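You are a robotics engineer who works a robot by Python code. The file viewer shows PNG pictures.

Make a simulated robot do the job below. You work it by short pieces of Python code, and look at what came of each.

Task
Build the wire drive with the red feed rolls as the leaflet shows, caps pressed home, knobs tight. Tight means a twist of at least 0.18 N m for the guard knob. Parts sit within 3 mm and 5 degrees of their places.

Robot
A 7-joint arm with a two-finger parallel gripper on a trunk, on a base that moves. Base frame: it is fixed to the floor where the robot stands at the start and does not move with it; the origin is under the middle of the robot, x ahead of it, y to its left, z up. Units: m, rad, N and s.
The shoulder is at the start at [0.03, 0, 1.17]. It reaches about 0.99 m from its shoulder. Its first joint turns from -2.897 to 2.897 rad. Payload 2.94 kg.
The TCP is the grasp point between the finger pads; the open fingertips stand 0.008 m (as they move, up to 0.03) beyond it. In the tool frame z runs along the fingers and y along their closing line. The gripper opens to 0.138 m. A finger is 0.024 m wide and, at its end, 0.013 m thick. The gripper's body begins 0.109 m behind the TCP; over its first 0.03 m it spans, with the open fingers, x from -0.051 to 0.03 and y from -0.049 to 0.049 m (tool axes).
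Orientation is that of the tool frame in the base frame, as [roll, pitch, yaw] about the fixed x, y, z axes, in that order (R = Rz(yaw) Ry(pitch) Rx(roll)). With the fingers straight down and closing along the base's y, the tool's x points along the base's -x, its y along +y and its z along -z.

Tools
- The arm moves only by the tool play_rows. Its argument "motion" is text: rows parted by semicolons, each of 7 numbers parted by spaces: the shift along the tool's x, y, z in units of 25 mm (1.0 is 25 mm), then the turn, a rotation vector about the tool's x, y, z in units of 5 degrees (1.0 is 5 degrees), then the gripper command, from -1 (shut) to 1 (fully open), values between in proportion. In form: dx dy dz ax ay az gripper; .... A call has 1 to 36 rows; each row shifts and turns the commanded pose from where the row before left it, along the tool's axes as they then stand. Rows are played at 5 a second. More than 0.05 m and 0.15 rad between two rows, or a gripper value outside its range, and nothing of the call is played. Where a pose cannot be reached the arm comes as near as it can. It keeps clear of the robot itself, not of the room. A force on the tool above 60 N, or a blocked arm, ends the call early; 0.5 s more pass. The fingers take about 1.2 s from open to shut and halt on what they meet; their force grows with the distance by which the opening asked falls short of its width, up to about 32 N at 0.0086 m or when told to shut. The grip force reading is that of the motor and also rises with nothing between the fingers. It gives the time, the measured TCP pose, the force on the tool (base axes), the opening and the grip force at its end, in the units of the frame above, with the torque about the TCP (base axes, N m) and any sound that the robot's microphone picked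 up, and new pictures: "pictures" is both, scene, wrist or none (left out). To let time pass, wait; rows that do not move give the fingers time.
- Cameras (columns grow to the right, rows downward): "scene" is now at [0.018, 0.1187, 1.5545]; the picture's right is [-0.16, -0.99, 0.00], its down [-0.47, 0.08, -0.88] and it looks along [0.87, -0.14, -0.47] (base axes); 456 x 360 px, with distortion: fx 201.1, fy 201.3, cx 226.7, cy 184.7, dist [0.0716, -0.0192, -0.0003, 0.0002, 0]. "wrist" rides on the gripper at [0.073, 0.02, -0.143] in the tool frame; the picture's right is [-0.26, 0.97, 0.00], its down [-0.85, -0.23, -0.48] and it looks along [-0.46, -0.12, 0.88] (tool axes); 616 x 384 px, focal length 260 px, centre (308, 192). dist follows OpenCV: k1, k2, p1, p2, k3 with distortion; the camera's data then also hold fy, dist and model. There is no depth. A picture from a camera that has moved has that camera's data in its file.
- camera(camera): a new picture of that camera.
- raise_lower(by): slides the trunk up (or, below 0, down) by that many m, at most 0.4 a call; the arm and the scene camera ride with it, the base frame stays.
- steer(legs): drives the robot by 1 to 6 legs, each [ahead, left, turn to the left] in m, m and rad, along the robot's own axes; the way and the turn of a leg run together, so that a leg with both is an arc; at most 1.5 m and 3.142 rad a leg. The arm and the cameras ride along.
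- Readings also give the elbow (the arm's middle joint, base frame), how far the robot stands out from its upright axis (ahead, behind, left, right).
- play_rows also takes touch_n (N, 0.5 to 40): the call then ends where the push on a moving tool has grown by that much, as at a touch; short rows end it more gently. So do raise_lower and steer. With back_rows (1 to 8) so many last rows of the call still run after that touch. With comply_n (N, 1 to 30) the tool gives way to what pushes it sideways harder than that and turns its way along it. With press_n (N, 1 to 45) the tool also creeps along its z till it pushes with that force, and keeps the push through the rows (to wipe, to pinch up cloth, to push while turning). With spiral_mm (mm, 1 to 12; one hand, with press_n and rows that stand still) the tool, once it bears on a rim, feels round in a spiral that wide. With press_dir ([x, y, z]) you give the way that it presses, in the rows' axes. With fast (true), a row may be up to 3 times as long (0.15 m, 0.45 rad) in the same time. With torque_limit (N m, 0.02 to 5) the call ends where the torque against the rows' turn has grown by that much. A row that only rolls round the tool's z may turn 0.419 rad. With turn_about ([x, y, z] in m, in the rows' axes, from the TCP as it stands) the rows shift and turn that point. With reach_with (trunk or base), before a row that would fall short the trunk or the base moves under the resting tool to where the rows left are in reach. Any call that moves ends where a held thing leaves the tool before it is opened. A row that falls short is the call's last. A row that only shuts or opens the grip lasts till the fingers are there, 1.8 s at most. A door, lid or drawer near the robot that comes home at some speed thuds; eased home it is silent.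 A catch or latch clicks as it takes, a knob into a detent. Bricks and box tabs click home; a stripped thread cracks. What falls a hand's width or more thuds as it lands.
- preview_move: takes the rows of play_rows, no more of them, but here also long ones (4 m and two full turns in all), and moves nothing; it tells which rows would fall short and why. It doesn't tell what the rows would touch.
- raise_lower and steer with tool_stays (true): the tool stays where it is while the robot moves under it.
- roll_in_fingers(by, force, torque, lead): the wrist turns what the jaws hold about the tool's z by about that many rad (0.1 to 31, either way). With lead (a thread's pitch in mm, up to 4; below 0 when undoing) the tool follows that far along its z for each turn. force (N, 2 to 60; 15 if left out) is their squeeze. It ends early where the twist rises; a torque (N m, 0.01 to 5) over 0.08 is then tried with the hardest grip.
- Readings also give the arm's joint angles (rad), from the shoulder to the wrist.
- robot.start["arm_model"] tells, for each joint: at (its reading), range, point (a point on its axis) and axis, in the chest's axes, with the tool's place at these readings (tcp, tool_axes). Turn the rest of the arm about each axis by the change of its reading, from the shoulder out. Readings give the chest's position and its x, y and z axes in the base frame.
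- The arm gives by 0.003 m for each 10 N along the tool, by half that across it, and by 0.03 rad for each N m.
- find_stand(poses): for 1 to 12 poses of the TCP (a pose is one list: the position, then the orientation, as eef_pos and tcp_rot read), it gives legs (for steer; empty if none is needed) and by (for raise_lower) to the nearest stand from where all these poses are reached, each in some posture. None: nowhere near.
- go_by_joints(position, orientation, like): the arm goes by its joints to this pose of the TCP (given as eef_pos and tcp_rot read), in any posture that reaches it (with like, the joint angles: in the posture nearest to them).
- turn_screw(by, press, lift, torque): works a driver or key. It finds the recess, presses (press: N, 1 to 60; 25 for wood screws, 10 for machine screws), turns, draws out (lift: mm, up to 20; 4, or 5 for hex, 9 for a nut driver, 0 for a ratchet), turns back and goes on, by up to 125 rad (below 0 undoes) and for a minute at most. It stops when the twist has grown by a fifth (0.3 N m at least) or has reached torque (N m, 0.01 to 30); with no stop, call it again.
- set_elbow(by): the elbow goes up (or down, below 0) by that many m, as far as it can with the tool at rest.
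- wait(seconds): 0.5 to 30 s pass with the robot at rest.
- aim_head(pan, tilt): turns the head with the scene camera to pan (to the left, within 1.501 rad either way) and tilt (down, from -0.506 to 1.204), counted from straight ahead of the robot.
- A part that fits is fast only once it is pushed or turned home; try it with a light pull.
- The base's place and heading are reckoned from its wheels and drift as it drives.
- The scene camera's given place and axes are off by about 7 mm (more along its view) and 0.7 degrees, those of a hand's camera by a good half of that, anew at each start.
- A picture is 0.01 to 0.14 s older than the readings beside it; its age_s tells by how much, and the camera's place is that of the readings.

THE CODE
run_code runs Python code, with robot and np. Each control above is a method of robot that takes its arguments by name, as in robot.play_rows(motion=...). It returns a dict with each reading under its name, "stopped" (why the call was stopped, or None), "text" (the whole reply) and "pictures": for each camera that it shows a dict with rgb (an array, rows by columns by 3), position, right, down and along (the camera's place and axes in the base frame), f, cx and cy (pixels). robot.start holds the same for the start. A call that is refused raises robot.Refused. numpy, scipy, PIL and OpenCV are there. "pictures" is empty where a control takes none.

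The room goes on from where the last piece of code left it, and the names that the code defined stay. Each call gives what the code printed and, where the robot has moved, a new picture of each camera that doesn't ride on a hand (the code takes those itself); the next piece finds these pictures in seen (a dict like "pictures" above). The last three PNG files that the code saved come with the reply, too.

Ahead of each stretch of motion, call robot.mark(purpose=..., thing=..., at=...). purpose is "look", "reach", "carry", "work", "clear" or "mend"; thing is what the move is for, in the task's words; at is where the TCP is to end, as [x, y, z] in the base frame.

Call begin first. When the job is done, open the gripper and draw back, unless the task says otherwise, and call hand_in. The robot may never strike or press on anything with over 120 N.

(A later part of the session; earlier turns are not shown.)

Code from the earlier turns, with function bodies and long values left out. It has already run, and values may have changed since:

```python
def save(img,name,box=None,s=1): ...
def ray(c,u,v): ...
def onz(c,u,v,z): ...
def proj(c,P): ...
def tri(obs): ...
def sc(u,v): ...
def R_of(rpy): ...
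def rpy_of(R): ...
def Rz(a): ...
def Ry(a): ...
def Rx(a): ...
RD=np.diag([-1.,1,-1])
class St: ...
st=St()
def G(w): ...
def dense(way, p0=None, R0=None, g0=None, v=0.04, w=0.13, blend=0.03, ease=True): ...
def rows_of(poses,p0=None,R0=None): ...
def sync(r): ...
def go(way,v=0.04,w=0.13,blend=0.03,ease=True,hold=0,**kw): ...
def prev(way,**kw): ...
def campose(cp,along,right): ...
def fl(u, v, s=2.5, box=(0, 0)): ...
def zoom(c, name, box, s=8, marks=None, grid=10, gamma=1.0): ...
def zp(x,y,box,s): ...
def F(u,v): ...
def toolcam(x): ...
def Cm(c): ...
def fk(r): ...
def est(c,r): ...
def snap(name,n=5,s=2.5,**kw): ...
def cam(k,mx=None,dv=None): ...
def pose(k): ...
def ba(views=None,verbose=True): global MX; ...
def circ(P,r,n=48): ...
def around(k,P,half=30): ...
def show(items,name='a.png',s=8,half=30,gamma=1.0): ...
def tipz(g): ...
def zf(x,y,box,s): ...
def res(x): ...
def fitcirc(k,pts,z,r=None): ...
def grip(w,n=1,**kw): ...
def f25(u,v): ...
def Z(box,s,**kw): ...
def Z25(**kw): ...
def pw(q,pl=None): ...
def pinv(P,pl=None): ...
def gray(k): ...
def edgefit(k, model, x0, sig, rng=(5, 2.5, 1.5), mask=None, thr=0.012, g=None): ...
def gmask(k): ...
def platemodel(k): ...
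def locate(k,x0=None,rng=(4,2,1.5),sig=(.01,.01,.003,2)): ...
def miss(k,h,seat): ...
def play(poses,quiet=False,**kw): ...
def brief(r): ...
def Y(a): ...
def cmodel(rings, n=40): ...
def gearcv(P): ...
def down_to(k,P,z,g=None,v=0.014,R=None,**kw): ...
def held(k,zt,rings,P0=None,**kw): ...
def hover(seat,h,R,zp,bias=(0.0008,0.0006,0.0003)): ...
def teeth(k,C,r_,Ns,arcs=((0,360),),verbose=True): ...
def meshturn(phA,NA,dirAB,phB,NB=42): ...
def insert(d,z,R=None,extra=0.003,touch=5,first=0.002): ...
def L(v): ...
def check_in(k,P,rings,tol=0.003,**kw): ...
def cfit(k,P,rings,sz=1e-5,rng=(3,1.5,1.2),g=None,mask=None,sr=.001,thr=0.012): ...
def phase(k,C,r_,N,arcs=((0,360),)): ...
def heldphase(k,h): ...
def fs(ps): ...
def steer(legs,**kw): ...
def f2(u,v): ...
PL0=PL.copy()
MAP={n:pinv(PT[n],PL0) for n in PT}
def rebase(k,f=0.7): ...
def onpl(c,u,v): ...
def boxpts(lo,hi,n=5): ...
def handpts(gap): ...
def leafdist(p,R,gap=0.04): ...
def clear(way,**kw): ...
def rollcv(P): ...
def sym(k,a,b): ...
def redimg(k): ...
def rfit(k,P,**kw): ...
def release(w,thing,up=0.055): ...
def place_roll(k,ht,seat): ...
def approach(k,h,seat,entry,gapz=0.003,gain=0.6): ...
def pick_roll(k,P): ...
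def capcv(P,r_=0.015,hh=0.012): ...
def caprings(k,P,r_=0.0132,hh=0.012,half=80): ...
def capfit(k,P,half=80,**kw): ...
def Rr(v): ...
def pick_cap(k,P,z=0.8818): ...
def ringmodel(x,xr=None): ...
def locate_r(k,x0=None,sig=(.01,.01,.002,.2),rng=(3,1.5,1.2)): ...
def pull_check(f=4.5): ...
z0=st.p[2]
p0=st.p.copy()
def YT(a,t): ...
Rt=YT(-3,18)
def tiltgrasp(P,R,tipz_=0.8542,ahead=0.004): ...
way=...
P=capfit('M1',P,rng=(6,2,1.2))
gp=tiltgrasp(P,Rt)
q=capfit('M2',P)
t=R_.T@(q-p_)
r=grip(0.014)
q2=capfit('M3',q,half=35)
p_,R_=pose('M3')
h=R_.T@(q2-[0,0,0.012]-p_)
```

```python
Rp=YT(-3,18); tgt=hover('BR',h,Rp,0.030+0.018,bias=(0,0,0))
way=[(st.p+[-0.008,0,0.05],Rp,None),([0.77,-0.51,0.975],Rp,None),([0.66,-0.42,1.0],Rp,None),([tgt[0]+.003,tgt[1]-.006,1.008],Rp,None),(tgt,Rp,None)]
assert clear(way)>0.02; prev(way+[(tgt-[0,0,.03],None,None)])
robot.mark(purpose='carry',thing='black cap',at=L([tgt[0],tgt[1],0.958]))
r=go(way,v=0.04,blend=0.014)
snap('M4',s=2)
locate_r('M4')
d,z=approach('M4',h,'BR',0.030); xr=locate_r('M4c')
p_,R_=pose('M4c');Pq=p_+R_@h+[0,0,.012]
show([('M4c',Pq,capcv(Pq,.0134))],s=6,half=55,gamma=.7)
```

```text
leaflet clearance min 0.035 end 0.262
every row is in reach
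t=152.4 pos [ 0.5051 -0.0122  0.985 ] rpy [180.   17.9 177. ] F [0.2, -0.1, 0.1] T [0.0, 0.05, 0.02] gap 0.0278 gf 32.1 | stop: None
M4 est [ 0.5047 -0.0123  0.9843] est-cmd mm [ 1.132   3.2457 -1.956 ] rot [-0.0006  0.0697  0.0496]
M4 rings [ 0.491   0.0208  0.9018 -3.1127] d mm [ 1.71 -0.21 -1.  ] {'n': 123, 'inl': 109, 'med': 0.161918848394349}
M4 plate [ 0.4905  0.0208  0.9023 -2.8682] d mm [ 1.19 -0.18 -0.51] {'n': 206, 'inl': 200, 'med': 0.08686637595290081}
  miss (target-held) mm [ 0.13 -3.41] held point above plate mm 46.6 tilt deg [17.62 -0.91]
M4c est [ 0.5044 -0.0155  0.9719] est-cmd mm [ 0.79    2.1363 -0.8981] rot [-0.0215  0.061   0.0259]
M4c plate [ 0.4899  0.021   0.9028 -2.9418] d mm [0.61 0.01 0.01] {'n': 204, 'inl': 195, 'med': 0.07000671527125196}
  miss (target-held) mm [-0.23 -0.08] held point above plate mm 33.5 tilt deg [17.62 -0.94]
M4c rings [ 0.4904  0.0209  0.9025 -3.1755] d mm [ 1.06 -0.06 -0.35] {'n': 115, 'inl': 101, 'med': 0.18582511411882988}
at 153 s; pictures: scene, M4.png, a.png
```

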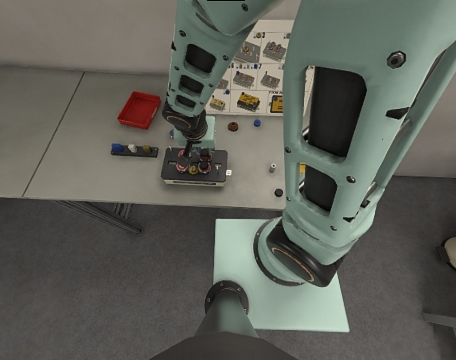

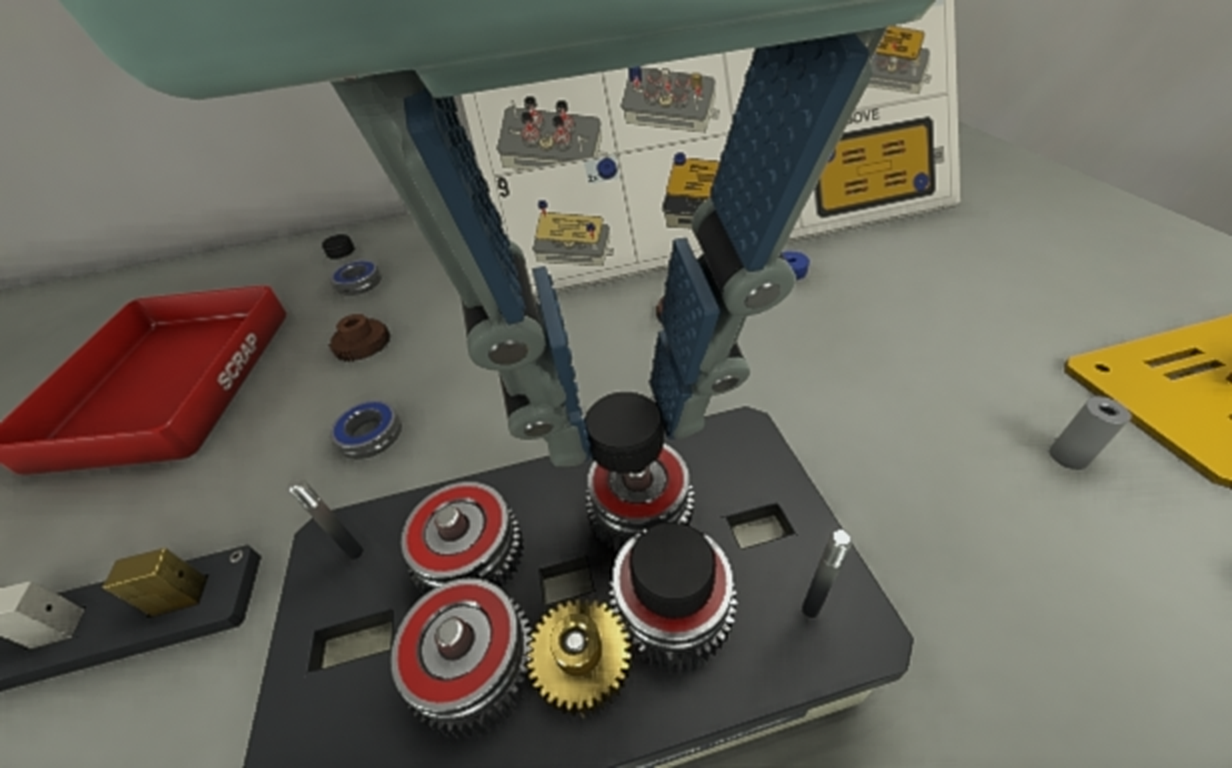

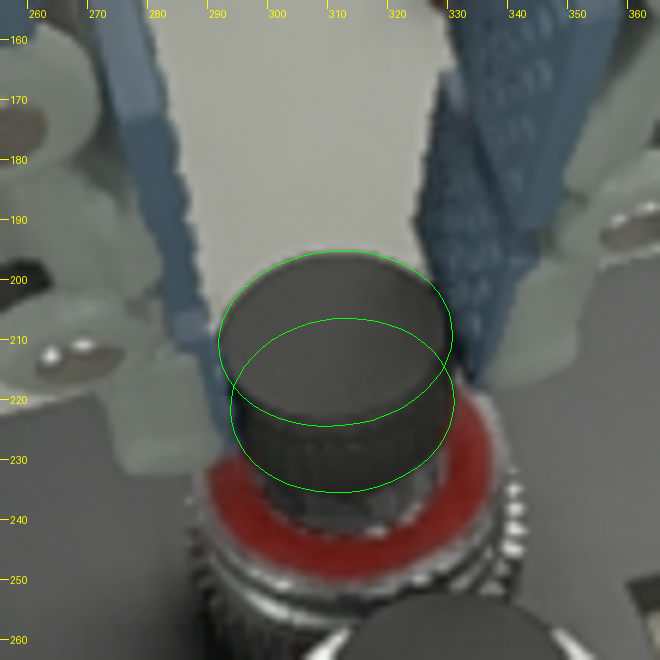

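```python
def seat_cap(k,h,seat,d,z):
    r=insert(d*0.6,z-0.022,None,touch=6,first=0.001,extra=0.002)
    snap(k,s=0); d,z=miss(k,h,seat)
    assert z<0.0275, 'cap stands on the shaft top'
    robot.mark(purpose='work',thing='black cap',at=L(st.p-[0,0,0.003]))
    r=play([(st.p,st.R,st.g)]*7,press_n=25,press_dir=L(st.R.T@[0,0,-1]))
    snap(k+'p',s=0); d,z=miss(k+'p',h,seat)
    return r
def pull_check(f=5):
    F0=st.r['force'][2]; z0=st.p[2]; up=F0*0.00036+f*0.0003; st.p=st.p-[0,0,F0*0.00036]; p0=st.p.copy()
    r=play([(p0+[0,0,up*u],st.R,st.g) for u in (.3,.6,.85,1,1,1,1)]); print('rose mm',round((r['eef_pos'][2]-z0)*1000,1)); return r
r=seat_cap('M5',h,'BR',d,z)
if 'snap' in r['text']: pull_check()
snap('M6',s=0); zoom('M6','a.png',(245,160,385,290),6,gamma=.7)
```

```text
t=154.9 pos [ 0.5047 -0.0152  0.9645] rpy [180.   17.9 177. ] F [-0.3, 0.0, 0.9] T [0.0, 0.0, 0.01] gap 0.0278 gf 31.8 | stop: stopped in row 4: the force on the tool changed by as much as was asked; the commanded pose now lies on the row's line, as far along as the tool got
M5 est [ 0.5045 -0.0156  0.9635] est-cmd mm [ 1.0379  2.1052 -0.0869] rot [-0.069   0.0805  0.0385]
M5 plate [ 0.4905  0.0209  0.903  -2.8979] d mm [ 1.16 -0.11  0.21] {'n': 199, 'inl': 187, 'med': 0.09452820090739691}
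  miss (target-held) mm [ 0.24 -0.07] held point above plate mm 25.0 tilt deg [17.61 -0.98]
t=156.5 pos [ 0.5042 -0.0147  0.9577] rpy [179.9  18.4 177. ] F [-1.4, -0.3, 21.7] T [-0.06, -0.08, -0.02] gap 0.0278 gf 31.2 | stop: None
   >> mean force: [-2.38, -0.23, 18.5]
   >> heard: snap
M5p est [ 0.5046 -0.0153  0.9577] est-cmd mm [ 0.4249 -0.5025 -0.3871] rot [ 0.109  -0.3677  0.0754]
M5p plate [ 0.4906  0.0211  0.9023 -2.8646] d mm [ 1.27  0.13 -0.54] {'n': 195, 'inl': 168, 'med': 0.10094512183034711}
  miss (target-held) mm [ 0.04 -0.15] held point above plate mm 19.9 tilt deg [18.03 -0.8 ]
t=157.9 pos [ 0.5044 -0.0147  0.9578] rpy [179.9  17.9 177. ] F [-2.4, 2.4, -3.0] T [0.12, -0.02, -0.02] gap 0.0278 gf 31.6 | stop: None
   >> mean force: [-1.98, 2.58, -2.87]
rose mm -0.2
M6 est [ 0.5047 -0.0154  0.958 ] est-cmd mm [ 0.5214 -0.5291 -1.5182] rot [0.0781 0.1025 0.0741]
at 158 s; pictures: scene, a.png
```

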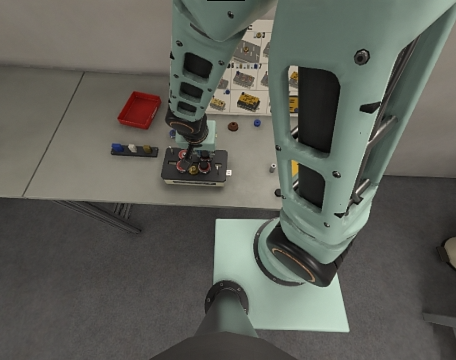

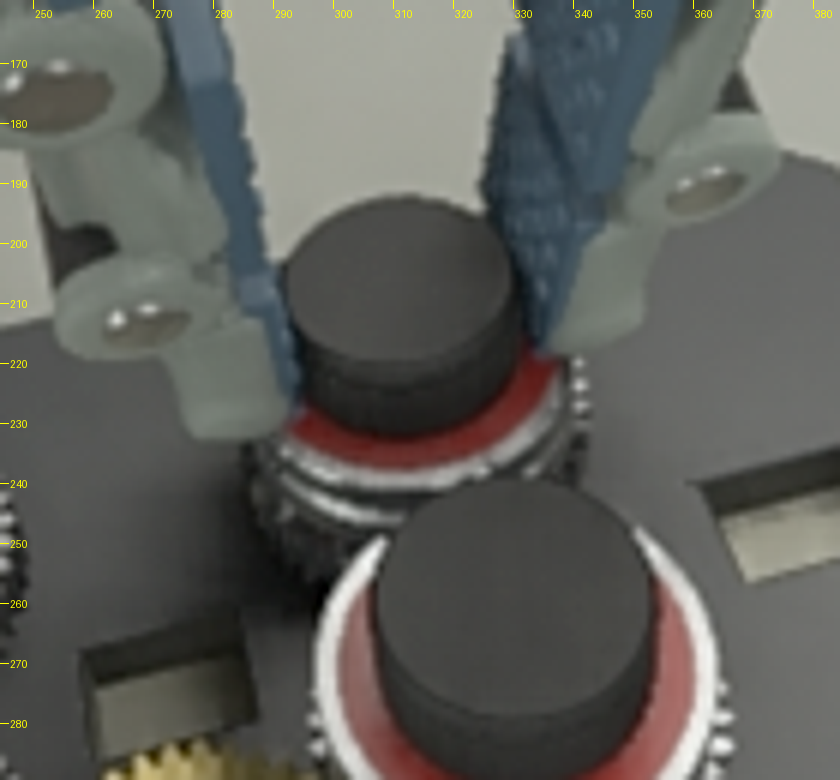

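```python
cG=cam('G2')
for q in [(1110,450),(1118,490),(1125,365),(1180,325)]:
    o,d_=ray(cG,*F(*f2(*q))); print(q,[np.round(o+d_*(y-o[1])/d_[1],3) for y in(-0.17,-0.227,-0.28)])
for q in [(985,545),(985,650),(1105,560),(1160,560)]:
    o,d_=ray(cG,*F(*f2(*q))); print('thigh',q,[np.round(o+d_*(y-o[1])/d_[1],3) for y in(-0.08,-0.12,-0.16)])
for q in [(790,750),(900,400),(1005,30)]: print('edge',onz(cG,*F(*f2(*q)),0.8485))
print('edge',onz(cam('H1'),*F(*f2(0,547)),.8485),onz(cam('H1'),*F(*f2(830,766)),.8485))
print('knob2',tri([(cam('C1'),*F(*f2(559,99))),(cam('D4'),*F(*f25(80,242))),(cam('B1'),*F(*f25(405,139)))]))
print('wall',onz(cam('M1'),*F(*f2(400,462)),.8485),onz(cam('B1'),*F(*f25(100,143)),.8485))
```

```text
(1110, 450) [array([ 0.218, -0.17 ,  0.81 ]), array([ 0.163, -0.227,  0.737]), array([ 0.112, -0.28 ,  0.669])]
(1118, 490) [array([ 0.186, -0.17 ,  0.774]), array([ 0.123, -0.227,  0.692]), array([ 0.064, -0.28 ,  0.615])]
(1125, 365) [array([ 0.262, -0.17 ,  0.878]), array([ 0.219, -0.227,  0.822]), array([ 0.178, -0.28 ,  0.769])]
(1180, 325) [array([ 0.266, -0.17 ,  0.911]), array([ 0.223, -0.227,  0.862]), array([ 0.182, -0.28 ,  0.818])]
thigh (985, 545) [array([ 0.28 , -0.08 ,  0.813]), array([ 0.235, -0.12 ,  0.728]), array([ 0.189, -0.16 ,  0.643])]
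thigh (985, 650) [array([ 0.172, -0.08 ,  0.628]), array([ 0.094, -0.12 ,  0.489]), array([ 0.016, -0.16 ,  0.35 ])]
thigh (1105, 560) [array([ 0.248, -0.08 ,  0.847]), array([ 0.192, -0.12 ,  0.773]), array([ 0.136, -0.16 ,  0.698])]
thigh (1160, 560) [array([ 0.24 , -0.08 ,  0.866]), array([ 0.182, -0.12 ,  0.797]), array([ 0.124, -0.16 ,  0.728])]
edge [0.3616 0.0534 0.8485]
edge [ 0.3503 -0.1244  0.8485]
edge [ 0.3332 -0.5327  0.8485]
edge [0.3836 0.5108 0.8485] [0.3677 0.1906 0.8485]
knob2 (array([0.8975, 0.0519, 0.8613]), [0.00046852667497935976, 0.00021259877996622546, 0.00027027390306857214])
wall [ 0.9577 -0.4196  0.8485] [0.9847 0.2773 0.8485]
at 158 s; pictures: none, as the robot has not moved
```

```python
release(0.035,'black cap',0.06)
r=go([(st.p+[0,0,0.055],None,None),([0.58,-0.10,1.03],YT(0,16),G(0.042))],v=0.035,blend=0.02)
snap('N0',s=0); locate('N0')
robot.mark(purpose='reach',thing='black cap',at=[0.922,0.16,0.883])
r=steer([[0.022,0.362,0.0]])
snap('N1',s=2.5)
```

```text
t=160.7 pos [ 0.5807 -0.1017  1.0318] rpy [-179.9   15.6  179.7] F [-0.5, -0.6, 0.7] T [0.0, 0.0, -0.03] gap 0.0416 gf 0.1 | stop: None
N0 est [ 0.5814 -0.1014  1.0314] est-cmd mm [ 1.4389 -1.3626  1.4251] rot [-0.1357  0.2489 -0.36  ]
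N0 plate [ 0.4908  0.0209  0.903  -2.8491] d mm [ 1.47 -0.07  0.19] {'n': 76, 'inl': 76, 'med': 0.049817191963210786}
t=164.3 pos [0.606  0.2533 1.0322] rpy [-179.9   15.9  179.1] F [-0.7, -0.1, 0.7] T [-0.03, 0.01, -0.01] gap 0.0416 gf 0.2 | stop: None
[0.1865, 0.1286, -0.018] [0.1882, 0.1332, 1.1707] [[0.9999, -0.017, 0.0003], [0.017, 0.9999, -0.0006], [-0.0003, 0.0006, 1.0]]
N1 est [0.6064 0.2534 1.0311] est-cmd mm [-0.1415  0.183  -0.6917] rot [-0.2195  0.1757 -0.4462]
at 164 s; pictures: scene, N1.png
```

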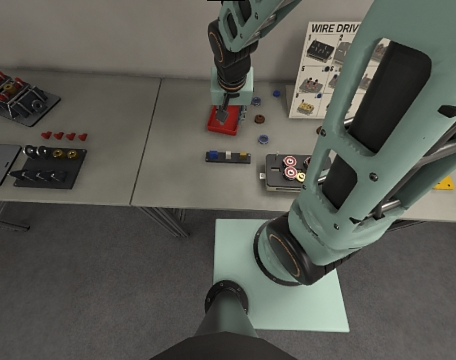

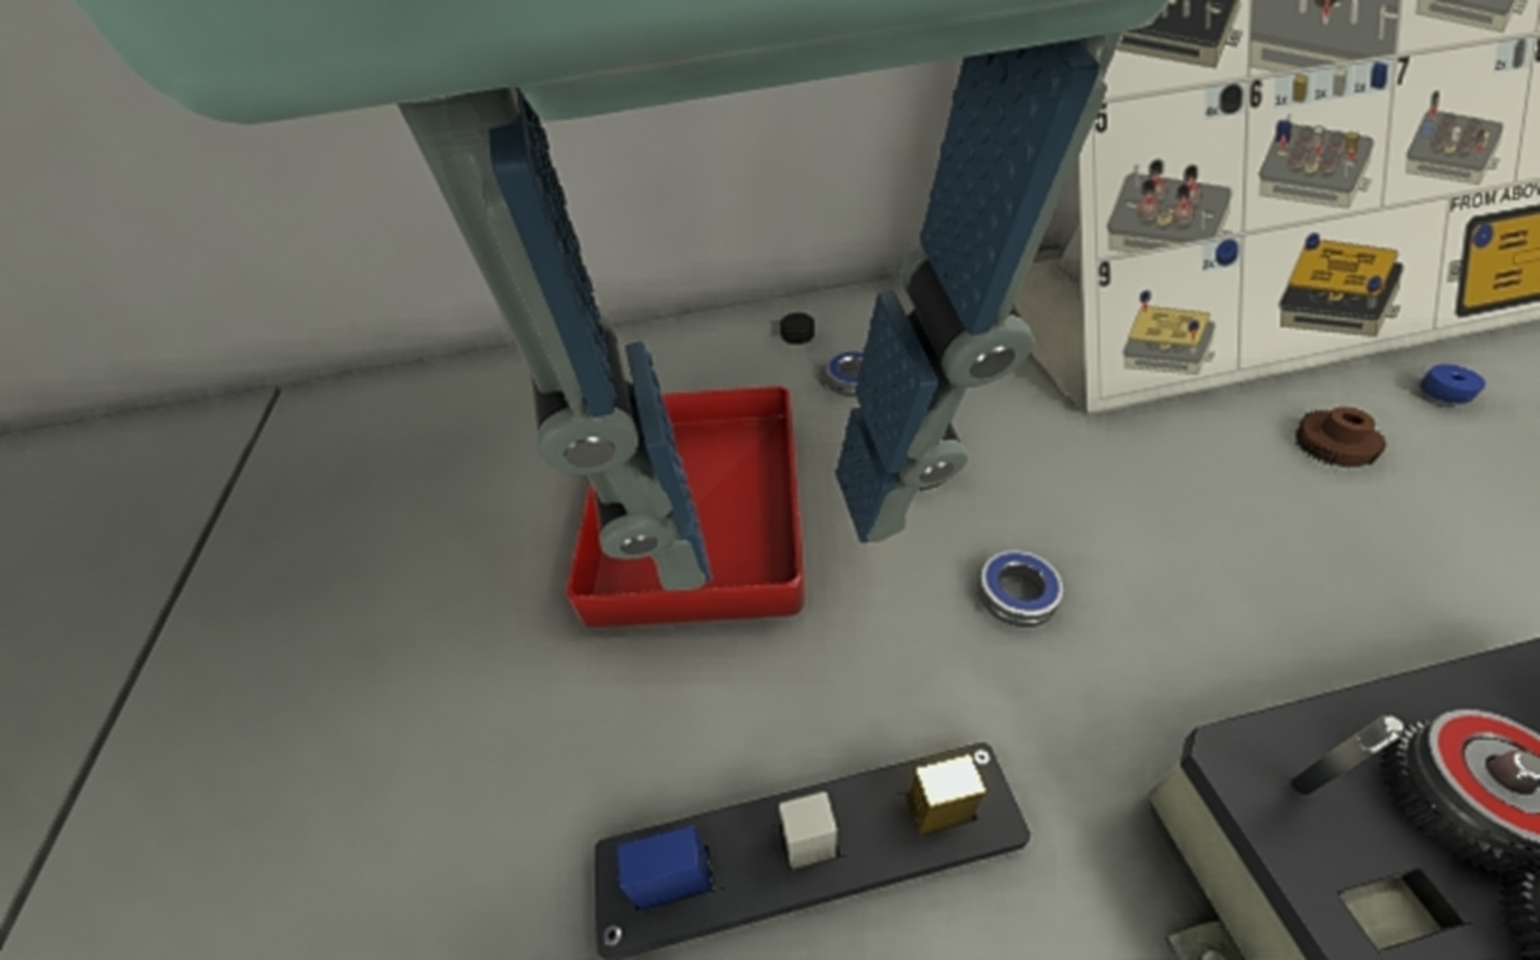

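```python
x=locate('N1',rng=(7,4,2,1.5),sig=(.01,.01,.001,1))
for n,q,z in [('rackS1',(982,757),.8589),('bl2',(1022,582),.8605),('leafBL',(1087,411),.851),('knob1',(1459,377),.864),('cap3',(797,322),.8605)]:
    print(n,onz(cam('N1'),*F(*f25(*q)),z),pw(MAP[n],x))
print('wall',onz(cam('N1'),*F(*f25(750,302)),.8485))
P=capfit('N1',onz(cam('N1'),*F(*f25(797,322)),.8605))
```

```text
N1 plate [ 0.4886  0.0196  0.9036 -3.2008] d mm [-0.7  -1.39  0.82] {'n': 95, 'inl': 86, 'med': 0.0719185715142921}
rackS1 [0.5816 0.1805 0.8589] [0.5817 0.1796 0.8601]
bl2 [0.6544 0.1196 0.8605] [0.654  0.1175 0.8616]
leafBL [0.7676 0.0035 0.851 ] [0.7631 0.0061 0.8547]
knob1 [ 0.7068 -0.2156  0.864 ] [ 0.7058 -0.215   0.8652]
cap3 [0.9262 0.156  0.8605] [0.9252 0.1537 0.8607]
wall [0.989  0.1795 0.8485]
N1 circle [ 0.9271  0.1559  0.8605 -0.0007] {'n': 80, 'inl': 80, 'med': 0.05100576256716845}
at 164 s; pictures: none, as the robot has not moved
```

```python
PL=np.array([0.4893,0.0200,0.9028,-3.15]); rebase('N1')
Rt=YT(0,18); gp=tiltgrasp(P,Rt)
way=[([0.86,0.168,0.98],Rt,None),(gp+[-0.002,0,0.036],Rt,None)]
assert clear(way)>0.02
r=go(way,v=0.04,blend=0.02)
snap('N2',s=2)
P=capfit('N2',P,rng=(6,2,1.2)); assert st.fit['inl']>=60
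gp=tiltgrasp(P,Rt)
r=down_to('N2',gp,gp[2],v=0.012)
snap('N3',s=0); q=capfit('N3',P); p_,R_=pose('N3'); t=R_.T@(q-p_); print('  in tool',t, 'gp err',p_-gp)
show([('N3',q,capcv(q,.0134))],s=6,half=50,gamma=.7)
```

```text
leaflet clearance min 0.099 end 0.099
t=166.7 pos [0.9211 0.1546 0.918 ] rpy [-179.8   17.9  179.6] F [0.7, 0.2, 0.1] T [-0.01, -0.02, 0.02] gap 0.0416 gf 0.1 | stop: None
N2 est [0.9205 0.1541 0.9176] est-cmd mm [ 0.5676 -1.8686 -0.8164] rot [-0.2284  0.1838 -0.4005]
N2 circle [0.9252 0.1575 0.8605 0.0002] {'n': 80, 'inl': 80, 'med': 0.06740228420933683}
t=167.8 pos [0.9198 0.1594 0.8827] rpy [-179.8   17.9  179.6] F [0.0, -1.6, 0.9] T [0.02, 0.0, 0.0] gap 0.0416 gf 0.0 | stop: None
N3 est [0.9194 0.1587 0.8826] est-cmd mm [-0.0678 -0.6467 -0.6966] rot [-0.2211  0.1067 -0.4181]
N3 circle [0.9247 0.1583 0.8605 0.0002] {'n': 80, 'inl': 80, 'med': 0.06863619722721409}
  in tool [ 0.0017 -0.0003  0.0226] gp err [-0.0006  0.0012  0.0001]
at 168 s; pictures: scene, N2.png, a.png
```

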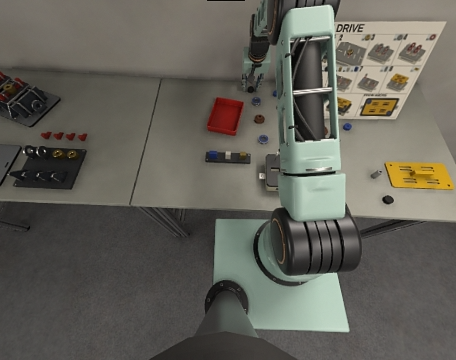

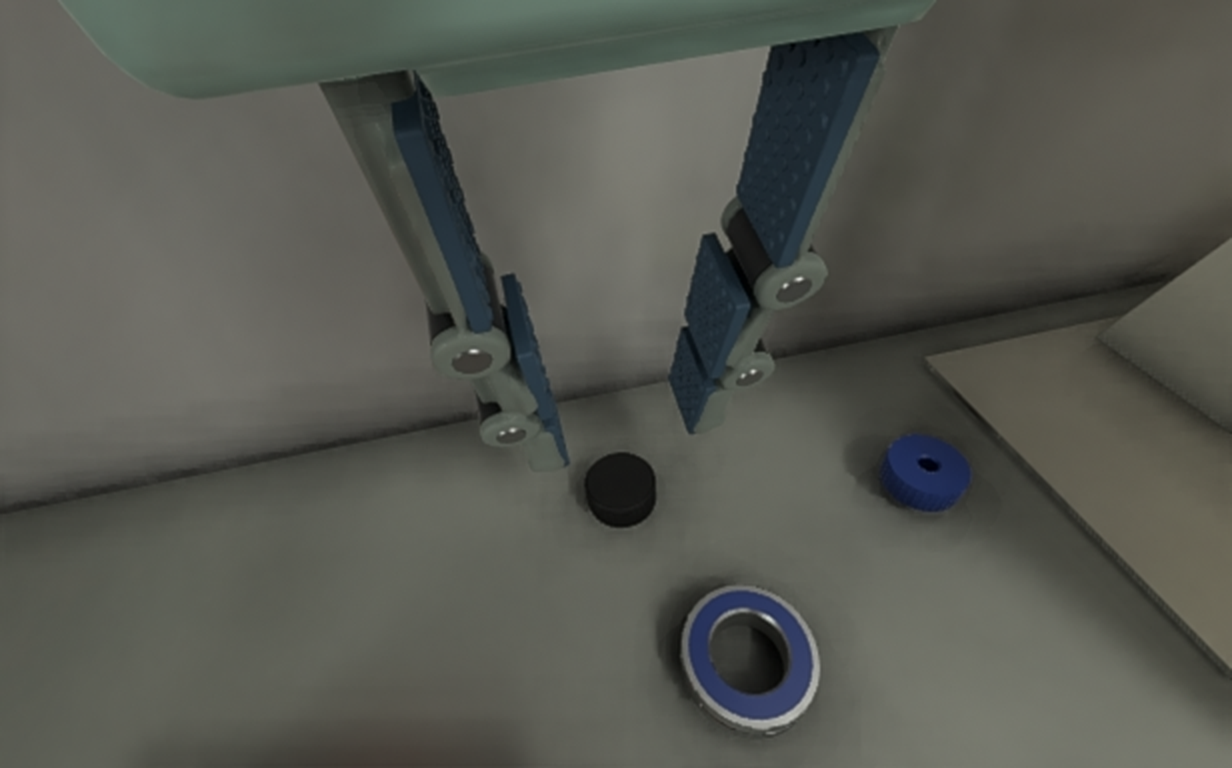

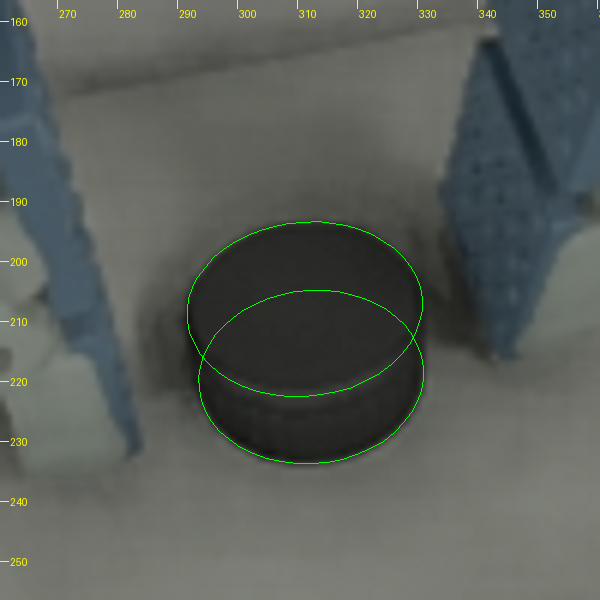

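```python
assert st.fit['inl']>=45
r=grip(0.014); assert abs(r['finger_gap']-0.0265)<0.003
snap('N4',s=0); q2=capfit('N4',q,half=35); p_,R_=pose('N4'); h=R_.T@(q2-[0,0,0.012]-p_); print('  bottom in tool',h); rebase('N4')
Rp=Rz(40)@st.R; tgt=hover('BL',h,Rp,0.030+0.018,bias=(0,0,0))
Rm=Rz(20)@st.R
way=[(st.p+[-0.01,0,0.06],None,None),([0.84,0.15,0.99],None,None),([0.62,0.09,1.015],Rz(32)@st.R,None),([tgt[0]+.005,tgt[1]+.002,1.012],Rp,None),(tgt,Rp,None)]
assert clear(way)>0.02; prev(way+[(tgt-[0,0,.03],None,None)])
robot.mark(purpose='carry',thing='black cap',at=L([tgt[0],tgt[1],0.958]))
r=go(way,v=0.038,blend=0.014)
snap('N5',s=2)
x=locate('N5',rng=(6,3,2,1.5)); locate_r('N5',x)
```

```text
t=168.5 pos [0.9191 0.1587 0.8841] rpy [-179.8   17.9 -179.9] F [0.7, -0.1, -0.1] T [0.01, -0.01, 0.02] gap 0.0277 gf 31.4 | stop: None
   >> mean force: [-0.14, -0.05, 0.16]
N4 est [0.9187 0.1587 0.8833] est-cmd mm [-0.7268 -0.6345 -0.0007] rot [-0.2251  0.072   0.0952]
N4 circle [0.9261 0.1585 0.8605 0.0004] {'n': 80, 'inl': 80, 'med': 0.05424085190733237}
  bottom in tool [ 0.0037 -0.0001  0.0353]
leaflet clearance min 0.097 end 0.250
would fall short: row 15 (row 15: joint 4 at its end (1 is at the shoulder); short by 0.009 m and 0.0 rad; the last pose is in reach with the trunk moved by -0.05 m; with reach_with the robot looks for a place from which the rows are in reach)
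t=172.1 pos [0.5062 0.0514 0.9856] rpy [ 179.7   18.  -140.3] F [0.1, -0.7, -0.5] T [-0.05, 0.02, -0.03] gap 0.0277 gf 32.0 | stop: None
N5 est [0.5066 0.0518 0.9854] est-cmd mm [ 0.1466  1.6059 -0.2093] rot [ 0.2761  0.1761 -0.2564]
N5 plate [ 0.4896  0.0216  0.9023 -3.249 ] d mm [ 0.29  1.63 -0.48] {'n': 197, 'inl': 161, 'med': 0.18466349638615764}
N5 rings [ 0.4889  0.0215  0.9044 -3.3298] d mm [-0.44  1.54  1.62] {'n': 115, 'inl': 106, 'med': 0.1341463034173869}
at 172 s; pictures: scene, N5.png
```

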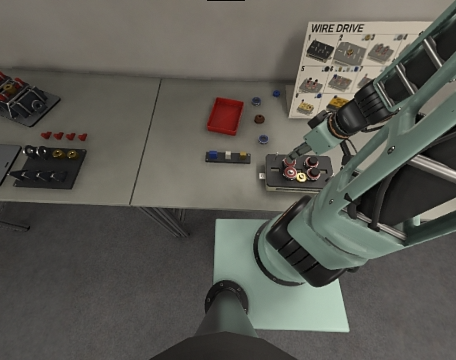

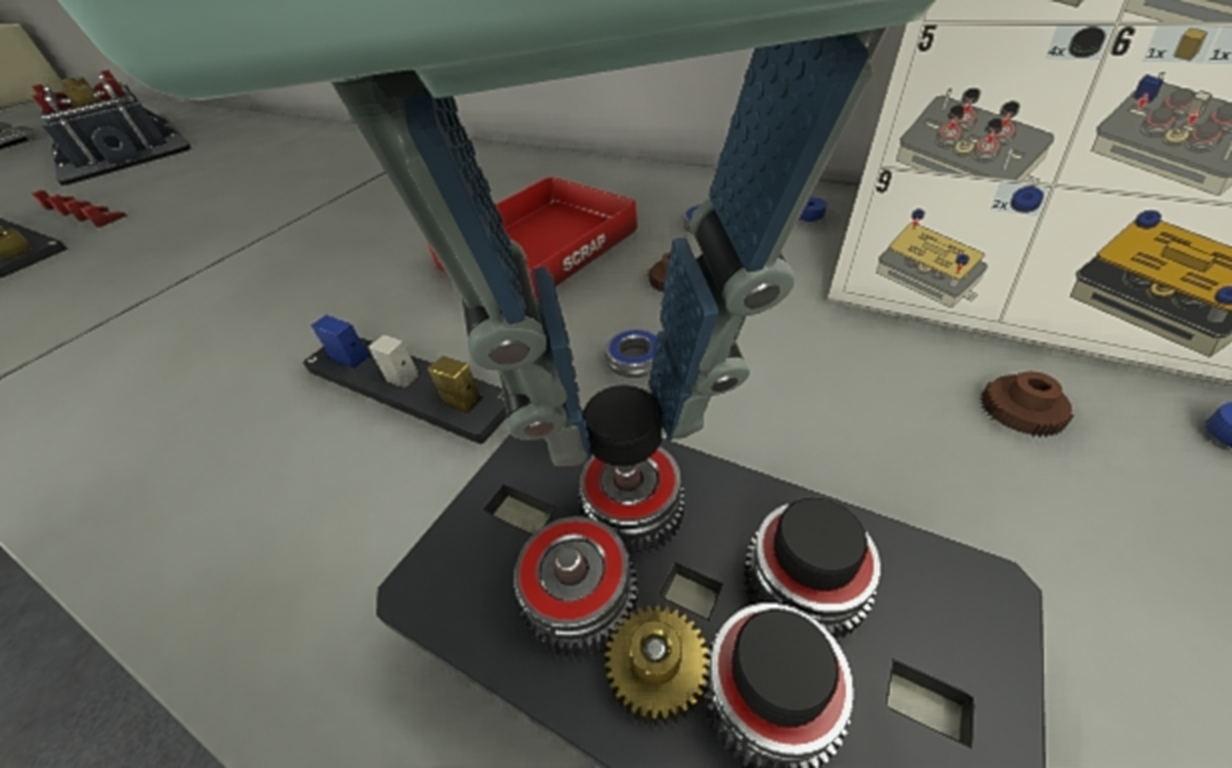

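```python
print(st.r['joint angles'])
r=robot.raise_lower(by=-0.10,tool_stays=True); st.r=r; brief(r); print(r['joint angles'],r['chest position'],r['elbow'],r['stands out'])
snap('N6',s=0); rebase('N6')
x=locate('N6',rng=(6,3,2,1.5)); locate_r('N6',x)
prev([(st.p-[0,0,.035],None,None)])
```

```text
[0.806, 0.054, 0.286, 2.552, 0.602, 0.511, -1.758]
t=173.2 pos [0.5061 0.0516 0.9877] rpy [ 179.9   18.  -140.3] F [-0.8, -0.5, 0.6] T [0.0, -0.01, -0.01] gap 0.0277 gf 32.0 | stop: None
   >> out of reach, approached as far as the arm can: row 1
[0.805, -0.042, 0.274, 2.52, 0.541, 0.63, -1.677] [0.1878, 0.1325, 1.1403] [0.2358, 0.1266, 1.4995] [0.352, 0.283, 0.283, 0.283]
N6 est [0.5064 0.0505 0.9869] est-cmd mm [-0.0256  0.2944  1.3335] rot [ 0.231   0.0986 -0.2681]
N6 plate [ 0.489   0.0206  0.903  -3.177 ] d mm [-0.32  0.58  0.25] {'n': 198, 'inl': 165, 'med': 0.15676292362901045}
N6 rings [ 0.4885  0.0205  0.905  -3.3737] d mm [-0.85  0.53  2.2 ] {'n': 113, 'inl': 106, 'med': 0.14489846784257807}
every row is in reach
at 173 s; pictures: scene
```

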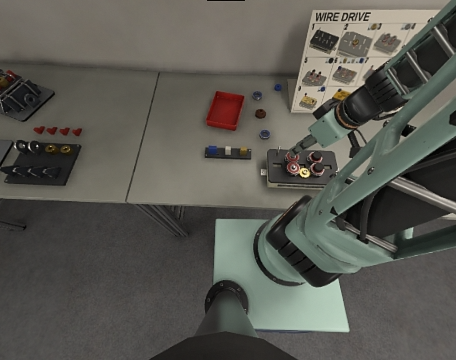

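```python
r=robot.raise_lower(by=-0.06,tool_stays=True); st.r=r; brief(r); print(r['joint angles'],r['chest position'],r['elbow'],r['stands out'])
snap('N6',s=0); rebase('N6')
x=locate('N6',rng=(6,3,2,1.5)); locate_r('N6',x)
prev([(st.p-[0,0,.045],None,None)])
```

```text
t=174.0 pos [0.5058 0.0516 0.9875] rpy [ 179.9   18.  -140.3] F [-1.0, 0.4, -0.2] T [0.01, 0.03, -0.02] gap 0.0277 gf 32.1 | stop: None
   >> out of reach, approached as far as the arm can: row 1
[0.805, -0.058, 0.274, 2.515, 0.532, 0.651, -1.665] [0.1876, 0.1314, 1.134] [0.2315, 0.1297, 1.4966] [0.352, 0.283, 0.283, 0.283]
N6 est [0.506  0.0504 0.9864] est-cmd mm [-0.4273 -0.0051 -0.0834] rot [ 0.0794  0.0626 -0.0518]
N6 plate [ 0.4889  0.0205  0.9027 -3.1117] d mm [-0.37  0.53 -0.06] {'n': 197, 'inl': 165, 'med': 0.15417718767212896}
N6 rings [ 0.4884  0.0204  0.9047 -3.2844] d mm [-0.94  0.43  1.94] {'n': 114, 'inl': 107, 'med': 0.13915122698599475}
every row is in reach
at 174 s; pictures: scene
```

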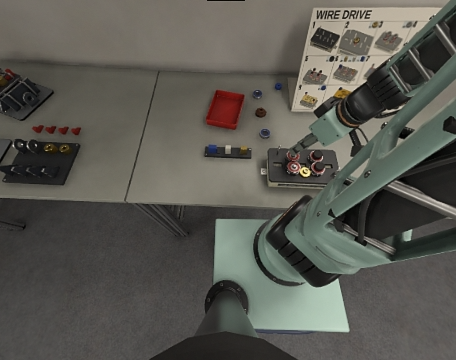

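```python
PL=np.array([0.4889,0.0206,0.9028,-3.17])
robot.mark(purpose='carry',thing='black cap',at=L(st.p-[0,0,0.026]))
d,z=approach('N6',h,'BL',0.030,gain=0.8); locate_r('N6c')
assert np.abs(d).max()<0.0025
r=seat_cap('N7',h,'BL',d,z)
if 'snap' in r['text']: pull_check()
snap('N8',s=0); zoom('N8','a.png',(245,160,385,290),5,gamma=.7); print(st.r['joint angles'])
```

```text
N6 plate [ 0.4889  0.0205  0.9027 -3.1119] d mm [ 0.03 -0.07 -0.06] {'n': 197, 'inl': 165, 'med': 0.1544147163048606}
  miss (target-held) mm [0.11 0.22] held point above plate mm 48.9 tilt deg [13.53 11.42]
N6c est [0.5071 0.0513 0.9691] est-cmd mm [ 0.8624  0.805  -1.3746] rot [ 0.0735  0.106  -0.0609]
N6c plate [ 0.4886  0.0208  0.9025 -3.1585] d mm [-0.26  0.24 -0.26] {'n': 194, 'inl': 159, 'med': 0.13349490452899843}
  miss (target-held) mm [-1.18 -0.49] held point above plate mm 31.8 tilt deg [13.46 11.46]
N6c rings [ 0.4881  0.0208  0.9043 -3.368 ] d mm [-0.79  0.21  1.53] {'n': 107, 'inl': 105, 'med': 0.12967485948123003}
t=176.5 pos [0.5068 0.0513 0.9627] rpy [ 179.9   18.  -140.3] F [-0.6, -0.2, 1.7] T [-0.01, 0.01, 0.01] gap 0.0277 gf 32.0 | stop: stopped in row 4: the force on the tool changed by as much as was asked; the commanded pose now lies on the row's line, as far along as the tool got
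N7 est [0.5065 0.0505 0.9615] est-cmd mm [ 1.0057  0.2804 -0.4356] rot [ 0.0182  0.0289 -0.0722]
N7 plate [ 0.4892  0.0203  0.9029 -3.1184] d mm [ 0.32 -0.26  0.12] {'n': 198, 'inl': 187, 'med': 0.10308089257572634}
  miss (target-held) mm [-0.1  -0.13] held point above plate mm 23.8 tilt deg [13.53 11.4 ]
t=178.1 pos [0.5058 0.0522 0.9573] rpy [-180.    18.5 -140. ] F [0.1, 2.3, 24.1] T [0.14, -0.08, 0.06] gap 0.0272 gf 31.8 | stop: None
   >> mean force: [-0.67, 2.14, 19.25]
   >> heard: snap
N7p est [0.5054 0.0515 0.9577] est-cmd mm [0.2867 0.0578 0.2227] rot [ 0.2491 -0.3991  0.1187]
N7p plate [ 0.4883  0.0211  0.9023 -3.0574] d mm [-0.57  0.53 -0.47] {'n': 198, 'inl': 188, 'med': 0.09697753094537205}
  miss (target-held) mm [-0.15 -0.48] held point above plate mm 20.6 tilt deg [13.9  11.67]
t=179.6 pos [0.506  0.0523 0.9574] rpy [ 179.8   18.  -140.1] F [0.2, 1.3, -7.9] T [0.04, -0.05, 0.02] gap 0.0272 gf 31.9 | stop: None
   >> mean force: [0.3, 0.21, -5.68]
rose mm -0.0
N8 est [0.5062 0.0516 0.9578] est-cmd mm [ 1.0223  0.1666 -1.1795] rot [0.1274 0.0526 0.0831]
[0.792, 0.026, 0.269, 2.545, 0.586, 0.546, -1.737]
at 180 s; pictures: scene, a.png
```

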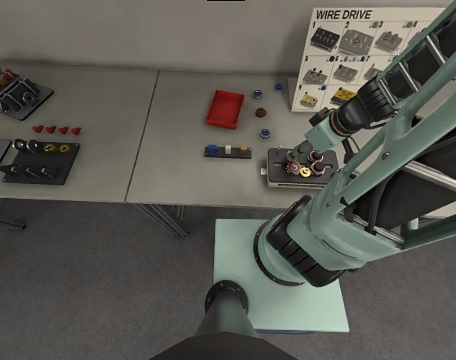

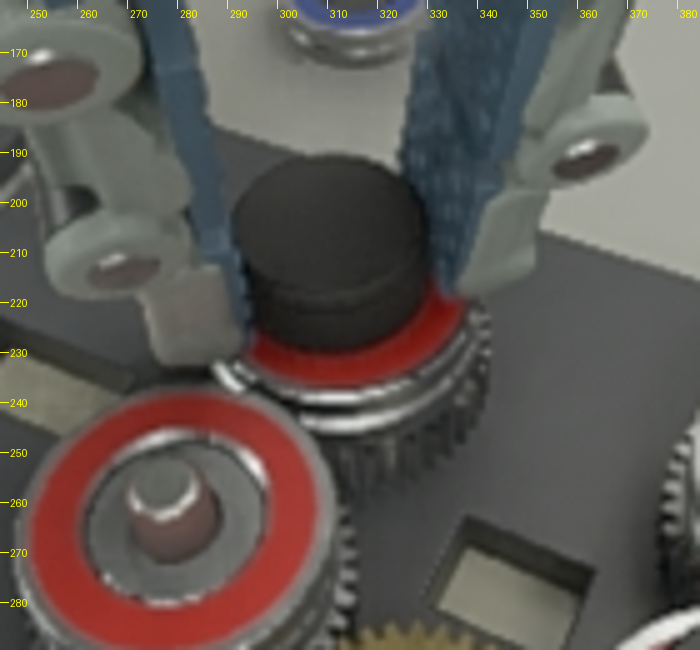

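```python
P=pw(pinv([0.4007,-0.2704,0.8605],PL0)); P[2]=0.8605
way=[(st.p+[0,0,0.055],None,None),([P[0]+0.006,P[1]+0.02,1.0],Y(-5),G(0.042)),([P[0],P[1],0.92],Y(-10),None)]
prev(way+[([P[0],P[1],0.88],None,None)])
release(0.035,'black cap')
robot.mark(purpose='reach',thing='black cap',at=L([*P[:2],0.882]))
r=go(way,v=0.04,blend=0.02)
snap('O1',s=2)
P=capfit('O1',P,rng=(6,2,1.2))
```

```text
every row is in reach
t=185.8 pos [ 0.4011 -0.2731  0.9208] rpy [-179.9    0.1  169.9] F [-0.7, -0.3, -1.1] T [-0.01, 0.03, 0.0] gap 0.0417 gf 0.0 | stop: None
O1 est [ 0.4011 -0.2735  0.9199] est-cmd mm [ 1.1035 -2.173  -0.0594] rot [-0.0758 -0.0124 -0.0839]
O1 circle [ 0.4006 -0.2726  0.8605  0.0002] {'n': 80, 'inl': 80, 'med': 0.067432395271363}
at 186 s; pictures: scene, O1.png
```

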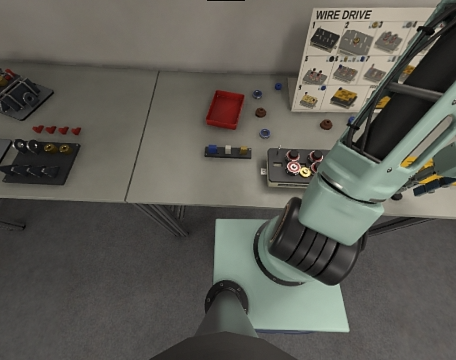

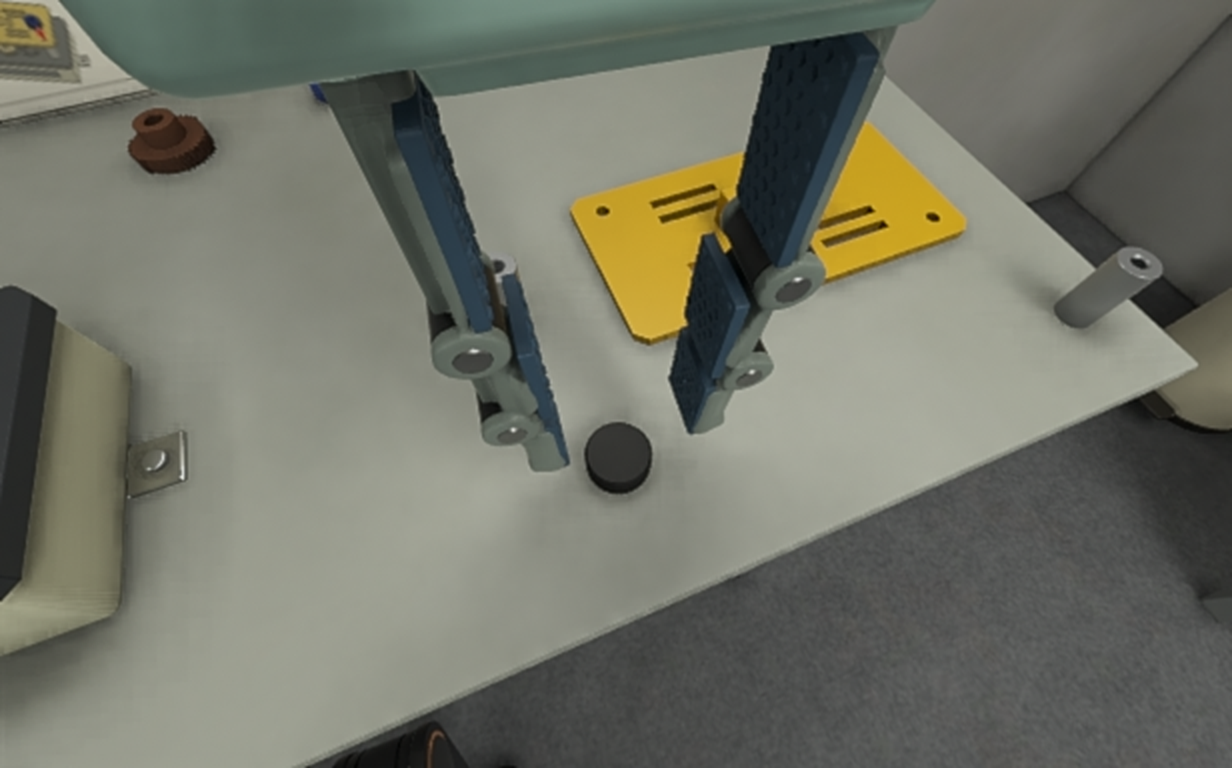

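```python
h=pick_cap('O1',P)
Rp=Y(-3); tgt=hover('FL',h,Rp,0.030+0.018,bias=(0,0,0))
way=[(st.p+[0.004,0.008,0.11],Y(-9),None),([0.45,-0.12,1.012],Y(-6),None),([tgt[0],tgt[1]-.005,1.012],Rp,None),(tgt,Rp,None)]
prev(way+[(tgt-[0,0,.036],None,None)])
robot.mark(purpose='carry',thing='black cap',at=L([tgt[0],tgt[1],0.958]))
r=go(way,v=0.036,blend=0.014)
snap('O2',s=2)
d,z=approach('O2',h,'FL',0.030); locate_r('O2c'); print(st.r['joint angles'])
```

```text
t=187.0 pos [ 0.3999 -0.2687  0.8844] rpy [-179.9    0.1  169.9] F [0.1, -0.3, 0.0] T [0.0, 0.03, 0.03] gap 0.0417 gf 0.1 | stop: None
O1a est [ 0.4012 -0.2697  0.8837] est-cmd mm [1.7008 0.7716 1.7973] rot [-0.1015 -0.0513  0.0067]
O1a circle [ 0.4004 -0.2717  0.8605  0.0003] {'n': 80, 'inl': 80, 'med': 0.06345215583056807}
  in tool [ 0.0005 -0.0021  0.0232]
t=187.7 pos [ 0.3998 -0.2686  0.8844] rpy [-179.9    0.1  169.9] F [0.6, -0.4, 0.8] T [0.01, 0.0, -0.01] gap 0.0272 gf 31.7 | stop: None
   >> mean force: [0.27, -0.07, -0.04]
O1b est [ 0.4009 -0.2698  0.8836] est-cmd mm [1.3966 0.691  1.7766] rot [-0.0987 -0.0511 -0.0325]
O1b circle [ 0.4004 -0.2698  0.8605  0.0002] {'n': 80, 'inl': 80, 'med': 0.04220675121685202}
  bottom in tool [ 0.0006 -0.0001  0.0351]
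every row is in reach
t=191.0 pos [0.4688 0.0569 0.9868] rpy [179.9   0.2 176.9] F [0.6, 0.1, -0.4] T [0.01, -0.02, 0.0] gap 0.0272 gf 31.6 | stop: None
O2 est [0.4689 0.0563 0.9858] est-cmd mm [-1.6597 -1.4183 -0.1673] rot [ 0.0059 -0.1321 -0.0159]
O2 plate [ 0.4884  0.0207  0.903  -3.139 ] d mm [-0.53  0.05  0.2 ] {'n': 211, 'inl': 207, 'med': 0.20913114335674193}
  miss (target-held) mm [1.03 1.46] held point above plate mm 47.6 tilt deg [0.13 0.01]
O2c est [0.4712 0.0577 0.9706] est-cmd mm [ 0.0931 -0.9681 -0.7265] rot [-0.0814 -0.1118  0.0156]
O2c plate [ 0.4887  0.0203  0.9032 -3.0509] d mm [-0.24 -0.34  0.44] {'n': 218, 'inl': 208, 'med': 0.21797214309218974}
  miss (target-held) mm [-1.1  -0.23] held point above plate mm 32.2 tilt deg [ 0.11 -0.08]
O2c rings [ 0.4885  0.0211  0.9052 -3.208 ] d mm [-0.4   0.51  2.41] {'n': 72, 'inl': 63, 'med': 0.14622359351762587}
[-0.538, -0.066, -0.787, 2.513, -0.077, 0.675, -0.154]
at 192 s; pictures: scene, O2.png
```

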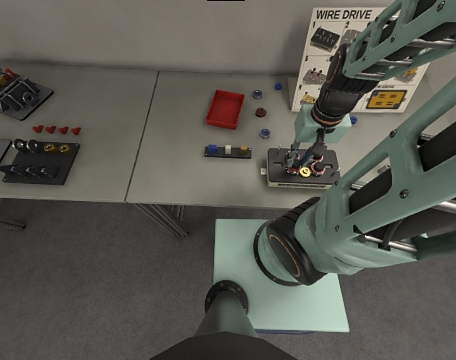

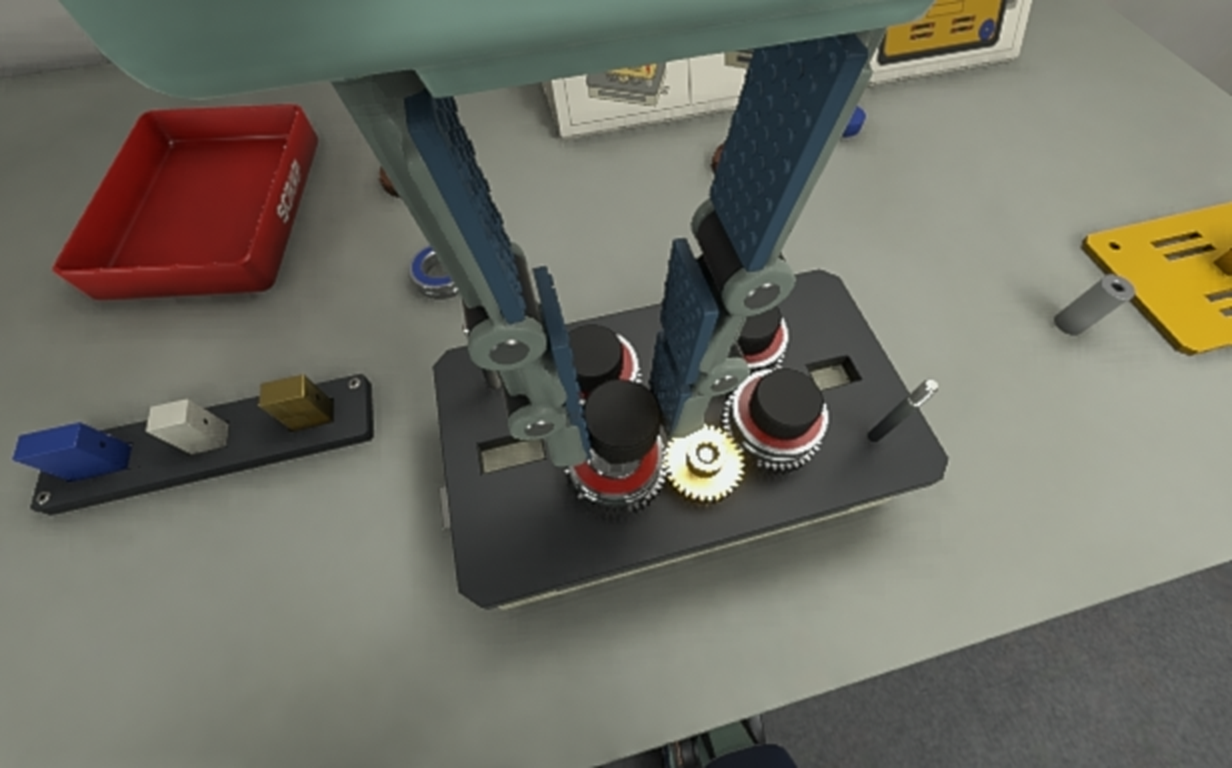

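```python
r=seat_cap('O3',h,'FL',d*1.2,z)
if 'snap' in r['text']: pull_check()
snap('O4',s=0)
zoom('O2','a.png',(0,175,200,265),8,gamma=.8)
zoom('N1','b.png',(230,290,420,384),8,gamma=.8)
zoom('E5','c.png',(20,175,210,240),8,gamma=.8)
```

```text
t=193.4 pos [0.4698 0.0585 0.9628] rpy [-180.     0.2  176.9] F [0.7, 0.3, 0.7] T [0.02, -0.01, -0.02] gap 0.0272 gf 31.9 | stop: stopped in row 4: the force on the tool changed by as much as was asked; the commanded pose now lies on the row's line, as far along as the tool got
O3 est [0.4703 0.0579 0.9619] est-cmd mm [-0.0433 -0.5525 -0.4234] rot [-0.0748 -0.1311  0.0189]
O3 plate [ 0.4888  0.0207  0.9028 -3.068 ] d mm [-0.06  0.12 -0.02] {'n': 221, 'inl': 172, 'med': 0.18505216558266244}
  miss (target-held) mm [ 0.01 -0.02] held point above plate mm 23.9 tilt deg [ 0.13 -0.07]
t=195.2 pos [0.4694 0.0581 0.9582] rpy [180.    0.2 176.9] F [-3.1, 2.0, 21.3] T [0.05, 0.1, -0.03] gap 0.0272 gf 32.6 | stop: None
   >> mean force: [-2.2, 1.2, 19.53]
   >> heard: snap
O3p est [0.4699 0.0571 0.9579] est-cmd mm [ 0.0748 -0.2095 -0.0866] rot [ 0.0129 -0.1722  0.0035]
O3p plate [ 0.4881  0.0199  0.9032 -3.0228] d mm [-0.82 -0.73  0.41] {'n': 206, 'inl': 169, 'med': 0.15383408628101616}
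  miss (target-held) mm [-0.36 -0.14] held point above plate mm 19.5 tilt deg [0.17 0.01]
t=196.6 pos [0.469  0.058  0.9612] rpy [-179.9    0.1  177. ] F [-0.2, 0.1, 0.8] T [-0.04, -0.01, 0.01] gap 0.0272 gf 31.8 | stop: None
   >> mean force: [-0.39, 0.05, -0.36]
   >> heard: pop
rose mm 3.2
O4 est [0.4699 0.0576 0.9605] est-cmd mm [0.1561 0.2694 1.0261] rot [-0.0948 -0.1555  0.0948]
at 197 s; pictures: scene, a.png, b.png, c.png
```

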